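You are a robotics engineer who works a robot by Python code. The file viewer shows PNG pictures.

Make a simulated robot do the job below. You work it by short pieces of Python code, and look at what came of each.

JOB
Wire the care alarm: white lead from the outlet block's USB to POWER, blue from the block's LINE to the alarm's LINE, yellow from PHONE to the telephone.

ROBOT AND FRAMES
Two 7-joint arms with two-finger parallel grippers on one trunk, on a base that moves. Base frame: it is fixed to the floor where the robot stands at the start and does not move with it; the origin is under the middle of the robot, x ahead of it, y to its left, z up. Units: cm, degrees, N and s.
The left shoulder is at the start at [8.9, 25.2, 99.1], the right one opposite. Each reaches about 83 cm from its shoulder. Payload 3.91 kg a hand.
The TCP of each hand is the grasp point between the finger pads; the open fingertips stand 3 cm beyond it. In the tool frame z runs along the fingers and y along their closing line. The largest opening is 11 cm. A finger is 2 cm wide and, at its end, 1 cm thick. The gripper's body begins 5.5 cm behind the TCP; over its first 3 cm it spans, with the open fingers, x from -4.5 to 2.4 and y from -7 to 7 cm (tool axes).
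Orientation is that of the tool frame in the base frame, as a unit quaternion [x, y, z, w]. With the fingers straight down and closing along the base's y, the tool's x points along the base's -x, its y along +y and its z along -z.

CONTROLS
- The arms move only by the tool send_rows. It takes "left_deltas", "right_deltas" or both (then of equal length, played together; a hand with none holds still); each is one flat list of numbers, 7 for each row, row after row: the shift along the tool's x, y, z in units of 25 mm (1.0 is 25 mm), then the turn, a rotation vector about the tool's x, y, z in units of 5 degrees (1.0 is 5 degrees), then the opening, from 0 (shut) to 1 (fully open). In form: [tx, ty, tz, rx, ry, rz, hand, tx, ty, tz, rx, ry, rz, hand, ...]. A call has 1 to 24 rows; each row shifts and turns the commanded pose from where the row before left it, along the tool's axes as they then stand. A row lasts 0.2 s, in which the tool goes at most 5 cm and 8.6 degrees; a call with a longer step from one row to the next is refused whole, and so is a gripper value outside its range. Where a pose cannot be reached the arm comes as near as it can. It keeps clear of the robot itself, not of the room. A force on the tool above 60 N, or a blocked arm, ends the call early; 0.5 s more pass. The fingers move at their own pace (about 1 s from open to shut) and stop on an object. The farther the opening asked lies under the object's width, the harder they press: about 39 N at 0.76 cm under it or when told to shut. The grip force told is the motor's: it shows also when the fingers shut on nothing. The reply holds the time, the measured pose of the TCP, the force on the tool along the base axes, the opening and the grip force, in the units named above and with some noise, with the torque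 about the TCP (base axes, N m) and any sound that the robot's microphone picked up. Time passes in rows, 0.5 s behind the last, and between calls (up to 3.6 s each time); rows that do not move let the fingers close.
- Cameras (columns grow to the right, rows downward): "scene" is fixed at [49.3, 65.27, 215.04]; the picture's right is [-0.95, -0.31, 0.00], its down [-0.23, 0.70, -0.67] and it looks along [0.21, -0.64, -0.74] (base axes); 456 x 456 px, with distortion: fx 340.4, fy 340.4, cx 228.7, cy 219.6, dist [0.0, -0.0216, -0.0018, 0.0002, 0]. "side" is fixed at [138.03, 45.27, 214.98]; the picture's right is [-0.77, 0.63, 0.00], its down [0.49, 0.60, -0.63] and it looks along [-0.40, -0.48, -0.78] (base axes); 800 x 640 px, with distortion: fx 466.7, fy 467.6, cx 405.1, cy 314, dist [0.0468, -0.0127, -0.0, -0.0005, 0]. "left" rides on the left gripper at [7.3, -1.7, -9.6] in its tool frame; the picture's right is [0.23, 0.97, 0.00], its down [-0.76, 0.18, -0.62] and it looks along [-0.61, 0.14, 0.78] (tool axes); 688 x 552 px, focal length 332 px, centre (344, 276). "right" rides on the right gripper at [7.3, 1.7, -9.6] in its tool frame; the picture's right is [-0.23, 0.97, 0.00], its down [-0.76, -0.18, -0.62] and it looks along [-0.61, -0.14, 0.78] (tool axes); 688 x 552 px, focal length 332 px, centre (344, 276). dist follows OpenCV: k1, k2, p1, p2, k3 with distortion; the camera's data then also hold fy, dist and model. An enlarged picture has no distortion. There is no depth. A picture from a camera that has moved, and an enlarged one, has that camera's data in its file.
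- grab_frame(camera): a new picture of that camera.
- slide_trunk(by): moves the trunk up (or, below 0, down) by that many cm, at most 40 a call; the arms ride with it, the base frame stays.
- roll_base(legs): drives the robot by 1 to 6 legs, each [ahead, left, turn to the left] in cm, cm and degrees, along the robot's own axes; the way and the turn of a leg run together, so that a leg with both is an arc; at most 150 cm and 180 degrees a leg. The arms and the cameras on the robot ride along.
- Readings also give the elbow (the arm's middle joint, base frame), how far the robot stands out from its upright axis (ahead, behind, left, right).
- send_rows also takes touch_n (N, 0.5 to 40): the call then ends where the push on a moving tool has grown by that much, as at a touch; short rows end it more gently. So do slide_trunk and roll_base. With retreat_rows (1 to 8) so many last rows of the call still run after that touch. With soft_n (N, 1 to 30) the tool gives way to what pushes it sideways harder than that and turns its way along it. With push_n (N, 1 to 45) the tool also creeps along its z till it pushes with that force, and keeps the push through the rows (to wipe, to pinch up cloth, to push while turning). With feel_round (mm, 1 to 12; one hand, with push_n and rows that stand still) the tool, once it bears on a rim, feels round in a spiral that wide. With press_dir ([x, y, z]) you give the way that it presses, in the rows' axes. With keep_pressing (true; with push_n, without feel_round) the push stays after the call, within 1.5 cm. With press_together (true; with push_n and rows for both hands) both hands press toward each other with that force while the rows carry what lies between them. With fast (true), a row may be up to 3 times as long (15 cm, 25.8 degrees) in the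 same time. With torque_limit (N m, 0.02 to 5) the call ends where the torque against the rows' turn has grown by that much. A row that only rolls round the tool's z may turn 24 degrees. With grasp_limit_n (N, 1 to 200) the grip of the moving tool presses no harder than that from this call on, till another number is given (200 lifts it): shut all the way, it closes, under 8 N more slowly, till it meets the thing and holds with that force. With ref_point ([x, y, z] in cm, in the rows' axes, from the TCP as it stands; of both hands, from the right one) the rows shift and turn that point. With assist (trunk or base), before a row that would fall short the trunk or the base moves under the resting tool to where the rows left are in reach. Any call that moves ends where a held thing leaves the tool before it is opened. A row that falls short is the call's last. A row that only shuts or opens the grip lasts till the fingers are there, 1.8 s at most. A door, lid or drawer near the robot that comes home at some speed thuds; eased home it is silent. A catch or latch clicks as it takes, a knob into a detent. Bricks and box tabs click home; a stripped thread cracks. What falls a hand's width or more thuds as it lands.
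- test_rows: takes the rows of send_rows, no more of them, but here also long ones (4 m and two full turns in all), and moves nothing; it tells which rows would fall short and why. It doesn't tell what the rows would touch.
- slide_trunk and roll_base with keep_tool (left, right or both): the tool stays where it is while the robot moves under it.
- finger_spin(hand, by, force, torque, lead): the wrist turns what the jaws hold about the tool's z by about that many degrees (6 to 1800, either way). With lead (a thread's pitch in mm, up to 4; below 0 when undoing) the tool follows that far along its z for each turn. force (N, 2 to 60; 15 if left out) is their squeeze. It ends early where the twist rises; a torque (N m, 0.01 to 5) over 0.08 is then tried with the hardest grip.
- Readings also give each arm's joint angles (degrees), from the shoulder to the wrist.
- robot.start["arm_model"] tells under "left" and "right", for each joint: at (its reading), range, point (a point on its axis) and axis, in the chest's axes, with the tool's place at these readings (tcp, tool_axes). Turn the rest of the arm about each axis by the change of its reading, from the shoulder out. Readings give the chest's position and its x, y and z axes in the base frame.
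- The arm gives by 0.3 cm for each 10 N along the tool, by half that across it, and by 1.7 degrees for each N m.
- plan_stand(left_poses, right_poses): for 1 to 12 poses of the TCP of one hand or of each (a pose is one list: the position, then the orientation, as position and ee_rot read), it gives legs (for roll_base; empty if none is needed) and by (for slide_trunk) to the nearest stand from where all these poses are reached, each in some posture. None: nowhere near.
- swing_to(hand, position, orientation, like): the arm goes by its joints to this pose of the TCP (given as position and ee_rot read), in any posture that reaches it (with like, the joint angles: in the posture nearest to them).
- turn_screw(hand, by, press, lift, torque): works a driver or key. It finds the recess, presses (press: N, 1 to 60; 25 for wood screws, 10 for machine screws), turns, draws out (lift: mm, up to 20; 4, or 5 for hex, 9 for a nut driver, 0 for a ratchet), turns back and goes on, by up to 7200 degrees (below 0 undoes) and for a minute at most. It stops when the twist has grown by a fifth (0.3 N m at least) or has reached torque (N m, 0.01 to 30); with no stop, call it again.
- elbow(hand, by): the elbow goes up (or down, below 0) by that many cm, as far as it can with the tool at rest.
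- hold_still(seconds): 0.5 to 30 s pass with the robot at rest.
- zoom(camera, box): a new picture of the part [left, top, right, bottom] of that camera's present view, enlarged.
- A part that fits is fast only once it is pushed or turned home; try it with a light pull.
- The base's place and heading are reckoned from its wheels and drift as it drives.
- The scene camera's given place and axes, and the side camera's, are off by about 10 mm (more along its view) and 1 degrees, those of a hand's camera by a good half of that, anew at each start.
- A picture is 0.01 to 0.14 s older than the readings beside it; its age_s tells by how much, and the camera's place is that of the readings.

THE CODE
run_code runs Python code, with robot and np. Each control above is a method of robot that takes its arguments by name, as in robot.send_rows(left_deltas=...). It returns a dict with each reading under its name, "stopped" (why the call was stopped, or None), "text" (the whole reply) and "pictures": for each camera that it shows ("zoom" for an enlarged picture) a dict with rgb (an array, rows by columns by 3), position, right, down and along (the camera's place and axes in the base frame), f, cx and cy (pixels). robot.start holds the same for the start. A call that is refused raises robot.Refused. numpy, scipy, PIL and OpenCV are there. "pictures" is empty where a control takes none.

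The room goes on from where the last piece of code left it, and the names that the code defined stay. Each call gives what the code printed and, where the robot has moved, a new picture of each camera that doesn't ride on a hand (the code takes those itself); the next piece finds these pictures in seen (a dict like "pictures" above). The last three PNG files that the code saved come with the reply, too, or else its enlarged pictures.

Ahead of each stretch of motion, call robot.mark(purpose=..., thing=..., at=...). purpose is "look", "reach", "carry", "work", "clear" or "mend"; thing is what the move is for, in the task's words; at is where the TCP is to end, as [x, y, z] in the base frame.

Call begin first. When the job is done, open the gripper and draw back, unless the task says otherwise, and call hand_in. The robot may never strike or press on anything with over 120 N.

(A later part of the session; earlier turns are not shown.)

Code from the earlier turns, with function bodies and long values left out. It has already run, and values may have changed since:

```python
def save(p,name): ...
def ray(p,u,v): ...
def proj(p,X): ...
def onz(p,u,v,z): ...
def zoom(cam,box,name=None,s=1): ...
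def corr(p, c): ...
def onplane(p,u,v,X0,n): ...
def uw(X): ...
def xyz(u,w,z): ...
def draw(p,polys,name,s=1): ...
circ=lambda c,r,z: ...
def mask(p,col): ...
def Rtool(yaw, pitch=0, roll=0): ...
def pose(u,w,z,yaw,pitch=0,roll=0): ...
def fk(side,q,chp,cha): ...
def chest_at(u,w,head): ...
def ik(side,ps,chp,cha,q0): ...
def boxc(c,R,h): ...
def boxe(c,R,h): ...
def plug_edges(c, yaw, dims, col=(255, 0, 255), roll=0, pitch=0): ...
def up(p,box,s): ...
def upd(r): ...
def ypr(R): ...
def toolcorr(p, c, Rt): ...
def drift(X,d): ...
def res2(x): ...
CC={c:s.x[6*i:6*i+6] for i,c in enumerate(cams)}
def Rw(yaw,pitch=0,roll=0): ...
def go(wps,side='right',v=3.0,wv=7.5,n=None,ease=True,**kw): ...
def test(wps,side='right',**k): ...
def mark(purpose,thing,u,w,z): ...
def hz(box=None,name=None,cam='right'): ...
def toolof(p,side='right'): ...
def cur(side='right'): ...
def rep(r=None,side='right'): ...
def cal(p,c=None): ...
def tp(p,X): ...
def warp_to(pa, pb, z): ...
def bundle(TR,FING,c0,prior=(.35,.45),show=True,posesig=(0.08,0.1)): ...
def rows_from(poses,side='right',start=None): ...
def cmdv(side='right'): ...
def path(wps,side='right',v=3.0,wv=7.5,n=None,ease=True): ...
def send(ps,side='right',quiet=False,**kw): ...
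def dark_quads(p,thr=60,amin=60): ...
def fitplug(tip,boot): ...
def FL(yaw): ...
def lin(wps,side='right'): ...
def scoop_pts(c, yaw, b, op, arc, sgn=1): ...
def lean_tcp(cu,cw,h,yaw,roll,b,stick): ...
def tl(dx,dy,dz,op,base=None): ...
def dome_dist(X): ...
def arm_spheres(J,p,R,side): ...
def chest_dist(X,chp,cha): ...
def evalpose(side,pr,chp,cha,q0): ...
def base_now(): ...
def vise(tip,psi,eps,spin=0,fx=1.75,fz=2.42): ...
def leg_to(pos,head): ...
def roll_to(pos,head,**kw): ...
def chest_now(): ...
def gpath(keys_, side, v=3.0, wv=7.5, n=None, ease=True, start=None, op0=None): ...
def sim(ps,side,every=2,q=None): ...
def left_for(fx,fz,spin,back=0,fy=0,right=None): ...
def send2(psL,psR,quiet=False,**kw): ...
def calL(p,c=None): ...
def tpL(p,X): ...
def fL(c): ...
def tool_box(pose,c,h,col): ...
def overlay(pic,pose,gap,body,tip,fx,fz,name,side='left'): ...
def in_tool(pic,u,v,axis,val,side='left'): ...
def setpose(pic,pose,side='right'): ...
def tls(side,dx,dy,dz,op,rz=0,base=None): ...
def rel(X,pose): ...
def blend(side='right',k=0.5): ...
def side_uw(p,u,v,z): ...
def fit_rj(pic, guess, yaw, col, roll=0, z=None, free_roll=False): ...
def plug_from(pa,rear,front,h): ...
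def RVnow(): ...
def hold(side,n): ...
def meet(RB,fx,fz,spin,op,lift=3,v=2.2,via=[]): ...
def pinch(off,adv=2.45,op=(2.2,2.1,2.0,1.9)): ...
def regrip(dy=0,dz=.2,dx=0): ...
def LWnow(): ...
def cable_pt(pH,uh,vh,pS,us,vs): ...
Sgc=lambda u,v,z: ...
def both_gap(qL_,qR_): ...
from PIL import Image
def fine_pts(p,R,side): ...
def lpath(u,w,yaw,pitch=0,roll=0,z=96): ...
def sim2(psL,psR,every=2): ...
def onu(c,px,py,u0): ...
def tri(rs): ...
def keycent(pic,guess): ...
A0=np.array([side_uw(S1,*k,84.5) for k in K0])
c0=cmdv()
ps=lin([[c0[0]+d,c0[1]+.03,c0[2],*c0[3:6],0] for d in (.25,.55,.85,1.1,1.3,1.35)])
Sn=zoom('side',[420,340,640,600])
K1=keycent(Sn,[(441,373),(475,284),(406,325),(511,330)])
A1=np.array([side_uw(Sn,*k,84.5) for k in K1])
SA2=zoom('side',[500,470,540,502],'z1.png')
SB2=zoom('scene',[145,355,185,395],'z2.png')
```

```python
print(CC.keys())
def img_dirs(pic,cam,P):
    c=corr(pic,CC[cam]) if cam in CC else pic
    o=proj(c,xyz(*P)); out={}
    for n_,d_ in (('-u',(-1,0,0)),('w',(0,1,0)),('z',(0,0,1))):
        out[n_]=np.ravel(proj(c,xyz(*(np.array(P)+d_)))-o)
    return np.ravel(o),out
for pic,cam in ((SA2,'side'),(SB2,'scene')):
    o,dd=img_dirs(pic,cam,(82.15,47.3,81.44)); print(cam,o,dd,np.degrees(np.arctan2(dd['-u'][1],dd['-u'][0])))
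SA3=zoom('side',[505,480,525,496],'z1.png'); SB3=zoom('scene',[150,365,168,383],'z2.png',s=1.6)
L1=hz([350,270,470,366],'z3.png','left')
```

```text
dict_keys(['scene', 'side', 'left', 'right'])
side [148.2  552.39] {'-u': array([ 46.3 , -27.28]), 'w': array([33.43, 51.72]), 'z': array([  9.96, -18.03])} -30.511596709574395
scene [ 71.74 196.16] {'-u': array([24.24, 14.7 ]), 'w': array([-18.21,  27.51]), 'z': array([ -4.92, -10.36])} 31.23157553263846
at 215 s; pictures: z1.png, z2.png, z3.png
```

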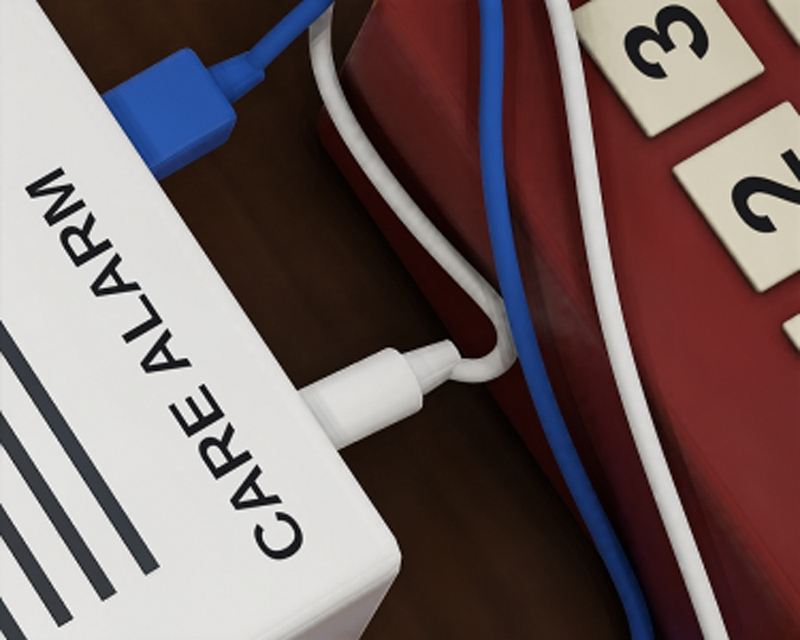

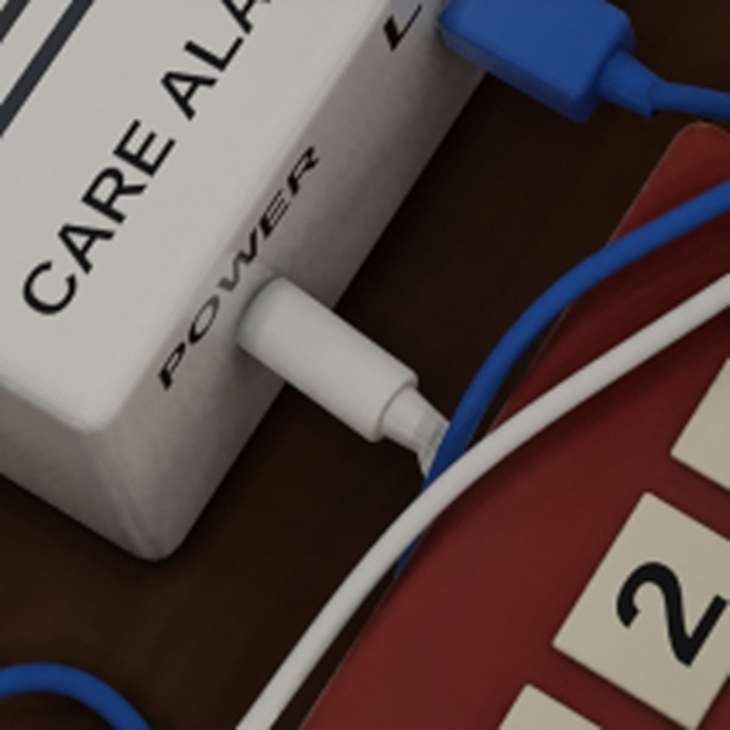

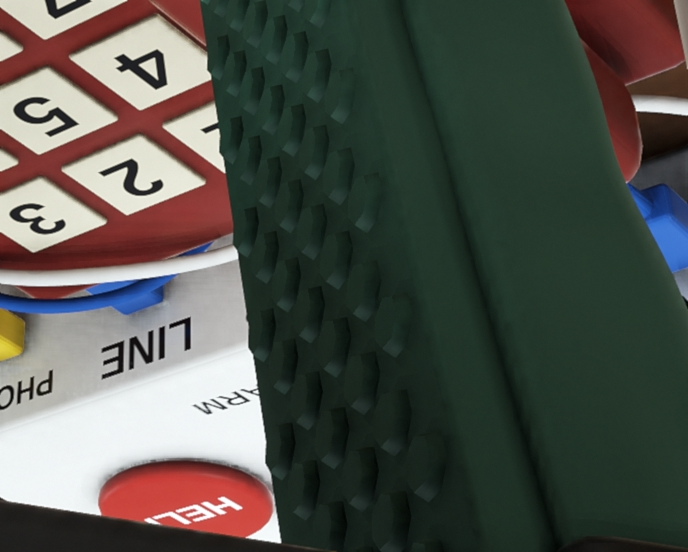

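```python
c0=cmdv()
mark('clear','yellow plug: right hand lets go',48,41,100)
ps=lin([[c0[0]-.25,*c0[1:6],0],[c0[0]-.5,*c0[1:6],0]])
ps+=[(ps[-1][0],ps[-1][1],3.0/11)]
r=send(ps)
c1=cmdv()
pp=path([[c1[0]-.3,c1[1],c1[2]+3.5,-.4,.4,0,3.2],[53.5,48.5,93,0,2,0,4],[48,41,100,0,8,0,5]],'right',v=2.8)
print(robot.test_rows(right_deltas=rows_from(pp,'right'))['text']); _=sim2(hold('left',len(pp)),pp,2); _=sim(pp,'right',3)
Zq=hz([270,170,430,340],'z1.png')
```

```text
t 215.5 stop None | uwz [56.29 51.   83.85] ypr [-0.55  0.23 -0.44] F [ 0.47 -0.32 -0.4 ] T [-0.01 -0.    0.02] open 2.97 grip 0.1 elbow [ 58.49  20.2  101.66] q [131.8, 27.6, -89.3, 106.8, 95.3, -92.2, 100.5]
    read [56.35 50.88 84.01] cmd [56.35 50.78 83.82 -0.35  0.4  -0.19]
every row is in reach
0 [ 49.  67. 104.] [56.3 50.8 85.5] e 0.0 0.0 dome 13.7 12.2 gap 10.1 Lel [ 26.  93. 113.] Lwr [ 46.  71. 122.] [154.  33. -83. 101. 118. -91.  -3.]
2 [ 49.  67. 104.] [55.4 50.3 89.5] e 0.0 0.0 dome 13.7 12.2 gap 8.9 Lel [ 26.  93. 113.] Lwr [ 46.  71. 122.] [154.  33. -83. 101. 118. -91.  -3.]
4 [ 49.  67. 104.] [53.2 48.2 93.5] e 0.0 0.0 dome 13.7 12.2 gap 9.9 Lel [ 26.  93. 113.] Lwr [ 46.  71. 122.] [154.  33. -83. 101. 118. -91.  -3.]
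6 [ 49.  67. 104.] [50.9 45.4 96.9] e 0.0 0.0 dome 13.7 12.2 gap 12.7 Lel [ 26.  93. 113.] Lwr [ 46.  71. 122.] [154.  33. -83. 101. 118. -91.  -3.]
8 [ 49.  67. 104.] [48.8 42.3 99.2] e 0.0 0.0 dome 13.7 12.2 gap 14.9 Lel [ 26.  93. 113.] Lwr [ 46.  71. 122.] [154.  33. -83. 101. 118. -91.  -3.]
9 [ 49.  67. 104.] [ 48.  41. 100.] e 0.0 0.0 dome 13.7 12.2 gap 15.9 Lel [ 26.  93. 113.] Lwr [ 46.  71. 122.] [154.  33. -83. 101. 118. -91.  -3.]
0 [56.3 50.8 85.5] err 0.0 q [133.  28. -88. 107.  97. -93. 100.] elbow [ 58.  20. 102.] wrist [ 56.  51. 104.] dome 11.6 chest 14.0 low 85.3
3 [54.3 49.3 91.6] err 0.0 q [139.  29. -84. 110. 103. -98. 103.] elbow [ 58.  19. 106.] wrist [ 54.  49. 111.] dome 14.2 chest 12.4 low 91.4
6 [50.9 45.4 96.9] err 0.0 q [ 146.   34.  -79.  118.  110. -102.  108.] elbow [ 57.  16. 109.] wrist [ 49.  45. 116.] dome 20.4 chest 8.0 low 92.9
9 [ 48.  41. 100.] err 0.0 q [ 151.   39.  -75.  126.  116. -105.  112.] elbow [ 55.  13. 111.] wrist [ 45.  41. 119.] dome 26.5 chest 4.5 low 92.9
at 216 s; pictures: scene, side, z1.png
```

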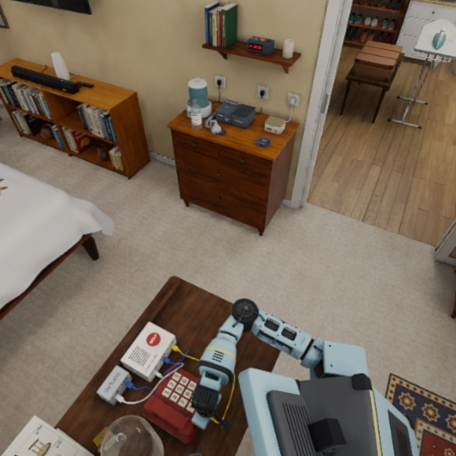

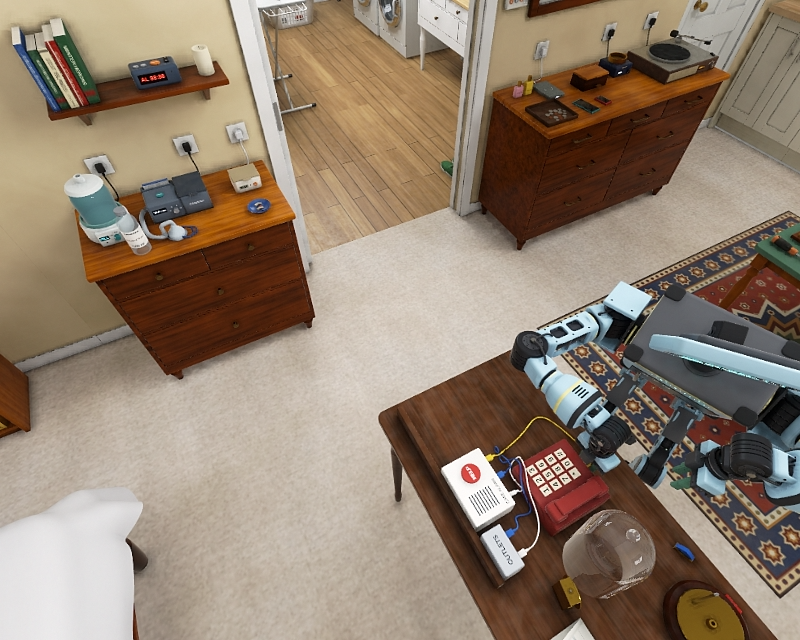

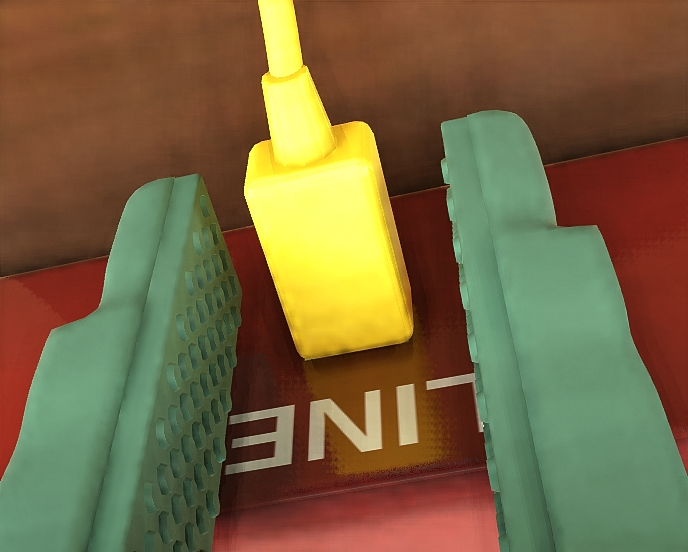

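```python
pp=path([[c1[0]-.3,c1[1],c1[2]+3.5,-.4,.4,0,3.2],[54,48,93,0,3,0,4],[51,37,100,3,10,0,5]],'right',v=2.8)
mark('clear','yellow plug: right hand draws back',51,37,100)
r=send(pp); rep(r,'left')
Sn=zoom('side',[420,340,640,600],'z1.png')
K1=keycent(Sn,[(441,373),(475,284),(406,325),(511,330)])
A1=np.array([side_uw(Sn,*k,84.5) for k in K1]); print(A1-A0)
SB=zoom('scene',[90,310,240,456],'z2.png',s=1.6)
V=hz(None,'z3.png')
```

```text
t 218.6 stop None | uwz [ 50.45  36.94 100.02] ypr [ 2.75 10.44 -0.16] F [-0.25  0.26  0.5 ] T [-0.04  0.04 -0.01] open 4.99 grip 0.1 elbow [ 54.39   8.27 109.63] q [150.9, 47.0, -74.5, 128.2, 114.3, -107.0, 103.2]
    read [ 50.46  37.07 100.15] cmd [ 51.  37. 100.   3.  10.   0.]
t 218.6 stop None | uwz [ 49.16  66.99 103.32] ypr [-55.21  14.97  -0.19] F [-0.06 -0.21  0.2 ] T [0. 0. 0.] open 2.99 grip 0.1 elbow [ 26.32  92.76 112.21] q [153.5, 33.8, -83.6, 101.9, 118.1, -90.3, -2.5]
[[-4.24 -0.43  0.  ]
 [-4.19 -0.51  0.  ]
 [-4.21  2.65  0.  ]
 [-4.25 -0.52  0.  ]]
at 219 s; pictures: scene, side, z1.png, z2.png, z3.png
```

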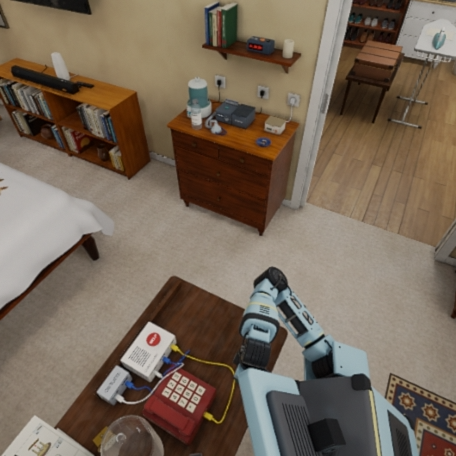

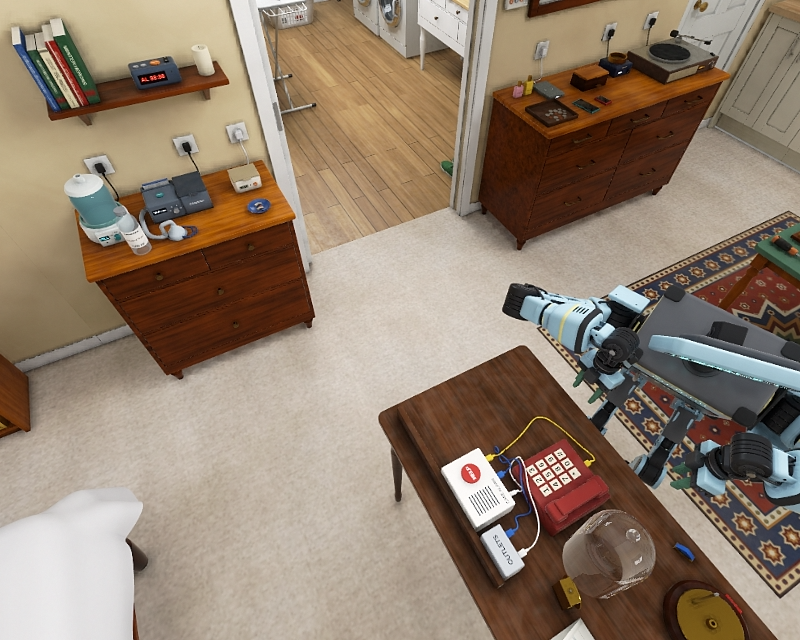

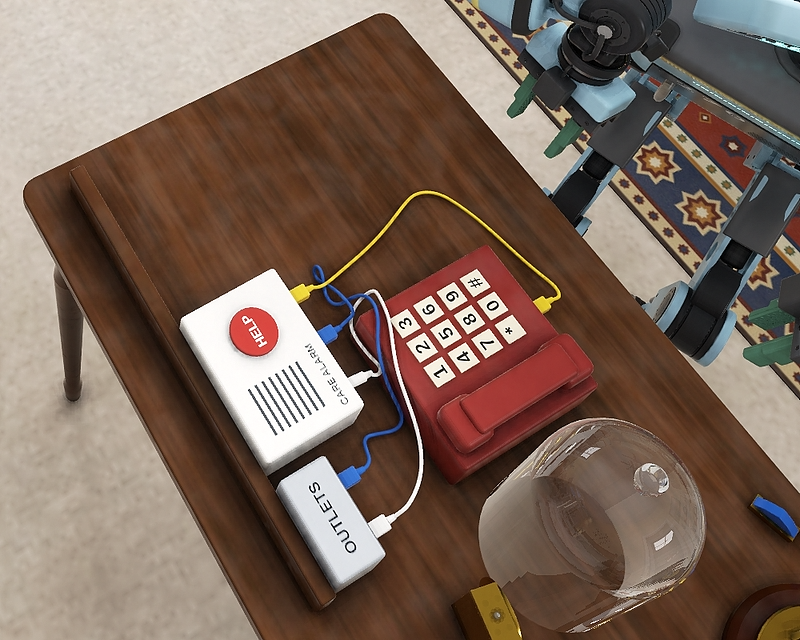

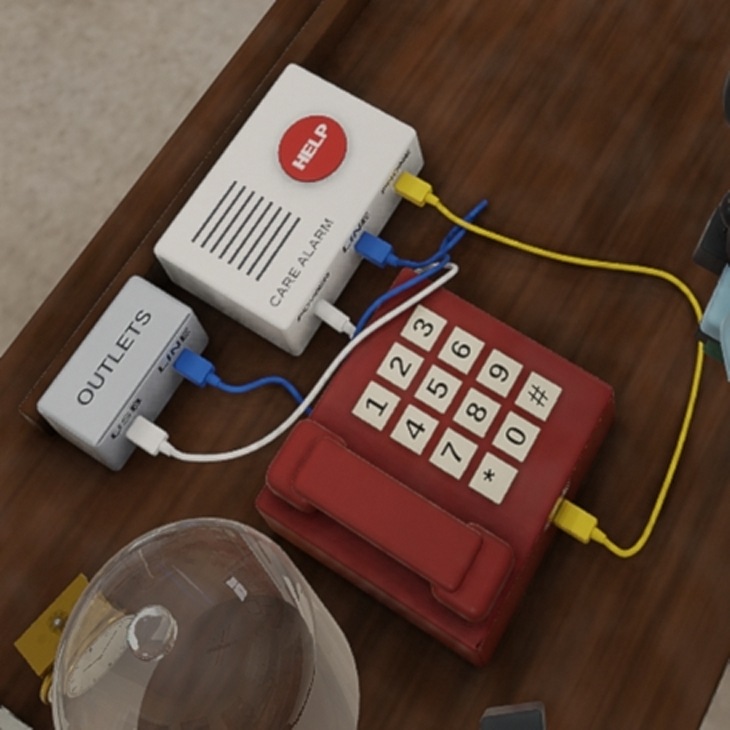

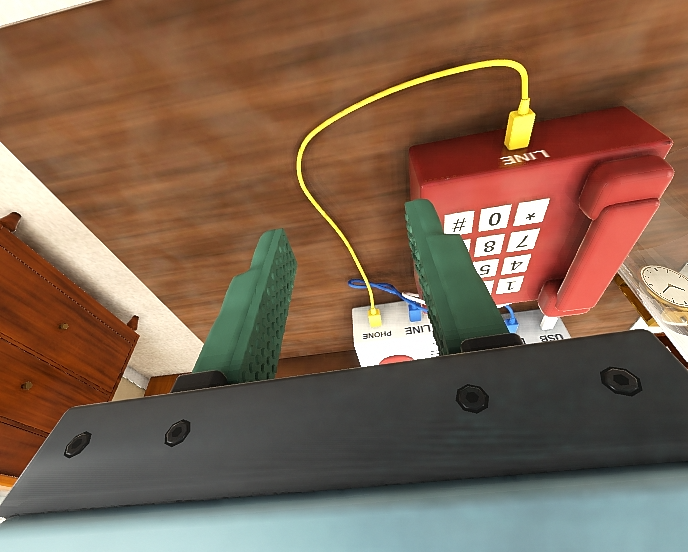

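```python
r=robot.hold_still(seconds=2); print([l for l in r['text'].split('\n') if 'heard' in l])
a=zoom('scene',[148,338,194,384],s=1.5)['rgb']; b_=zoom('scene',[106,368,152,414],s=1.5)['rgb']
Image.fromarray(np.hstack([a,b_])).save('z1.png')
a=hz([340,280,450,360])['rgb']; b_=hz([475,90,575,170])['rgb']
Image.fromarray(np.hstack([a,b_])).save('z2.png')
a=hz([490,280,590,360])['rgb']; b_=zoom('side',[500,470,540,502])['rgb'][:552]
Image.fromarray(np.hstack([a,b_])).save('z3.png')
```

```text
[]
at 221 s; pictures: scene, side, z1.png, z2.png, z3.png
```

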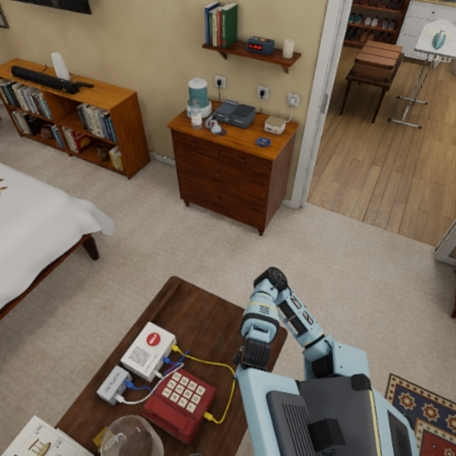

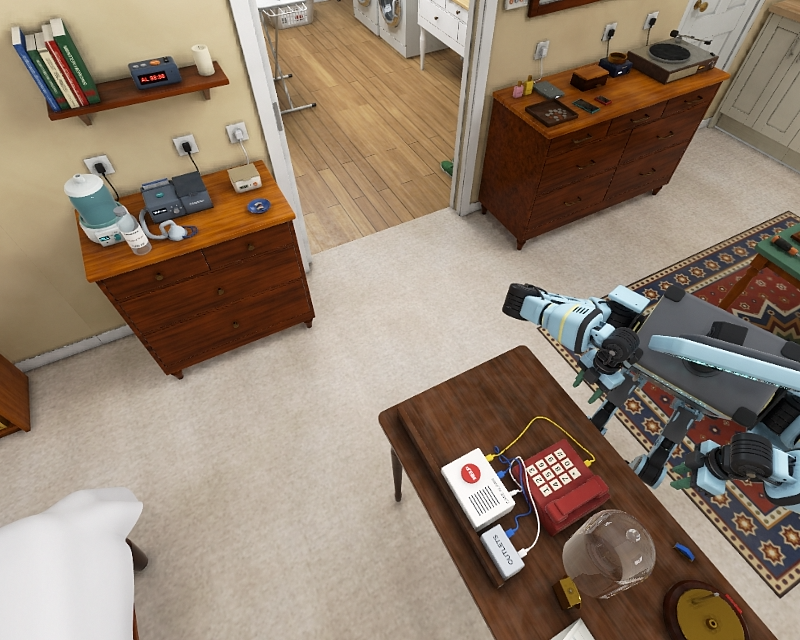

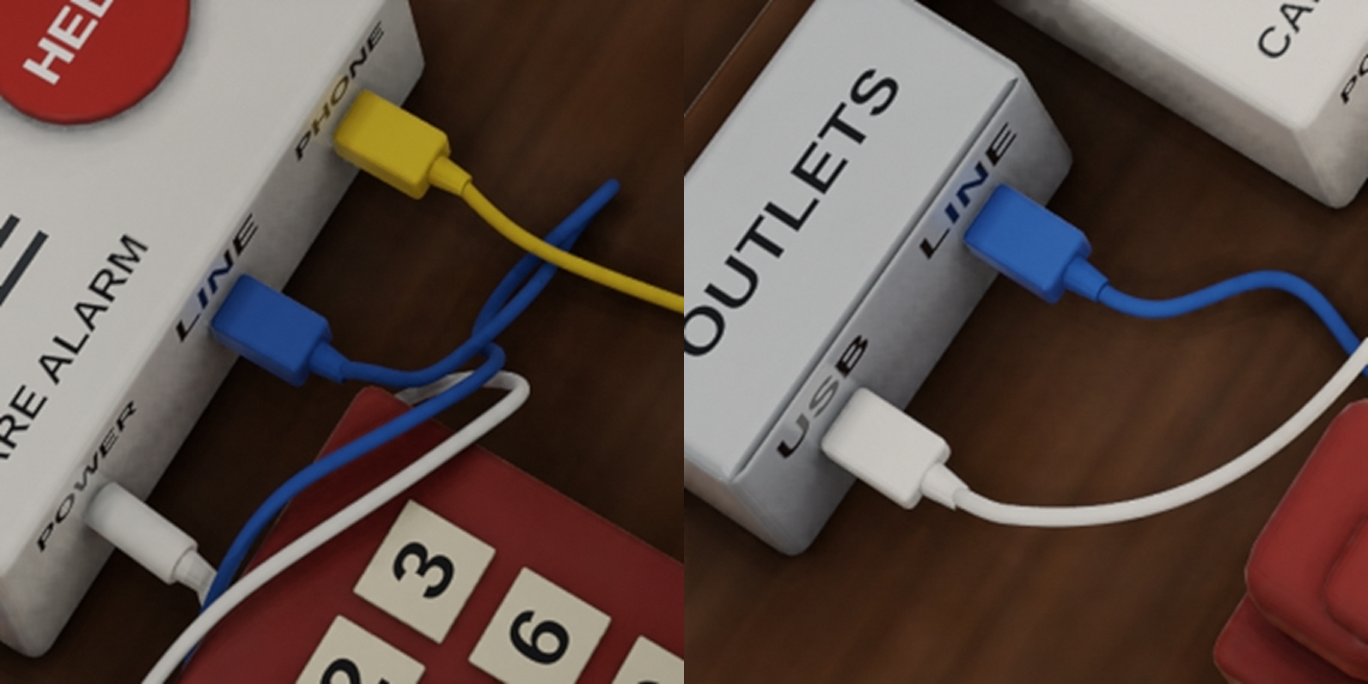

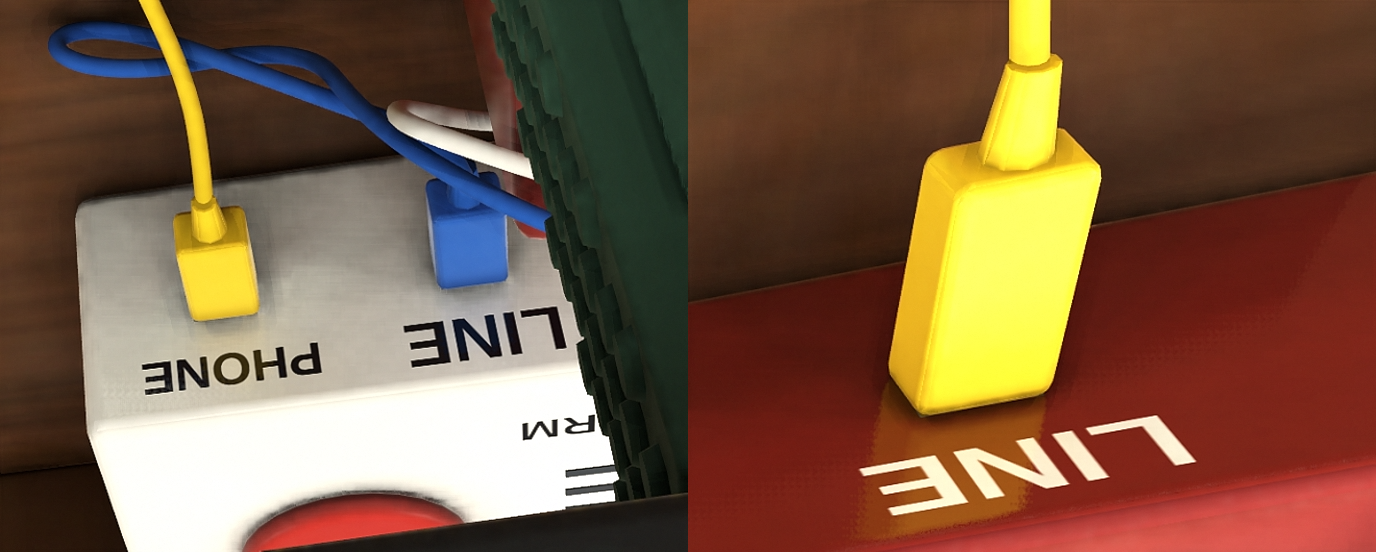

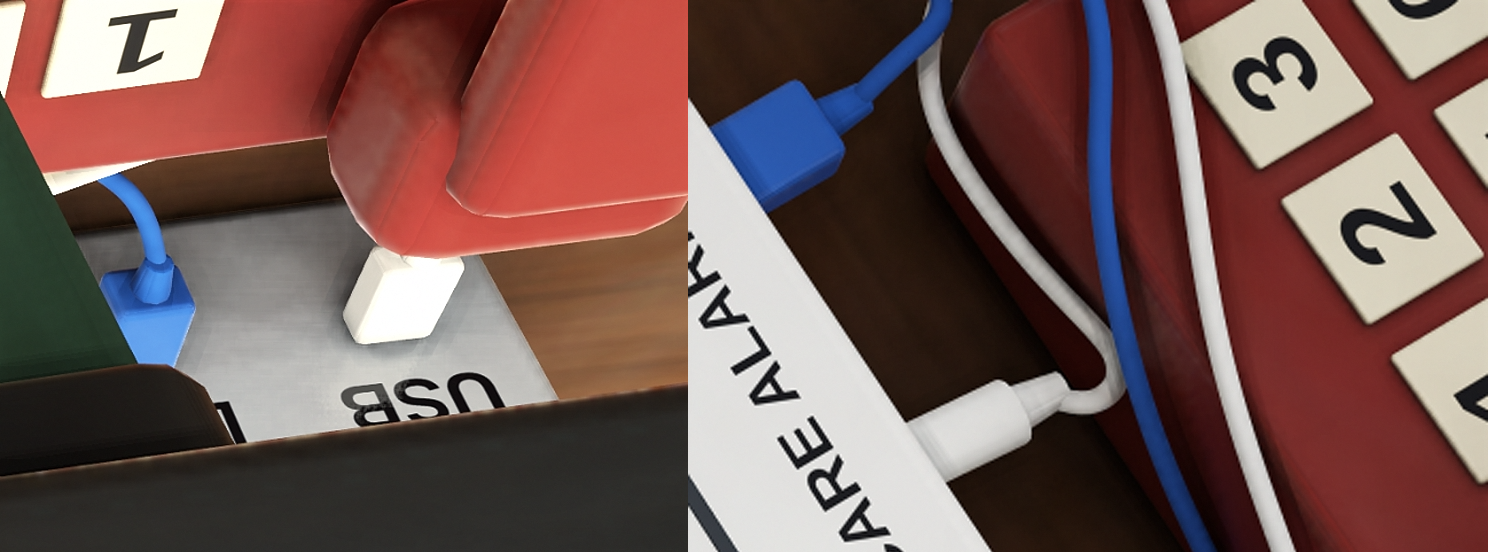

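Request:
hand_in()

```text
Handed in.
```

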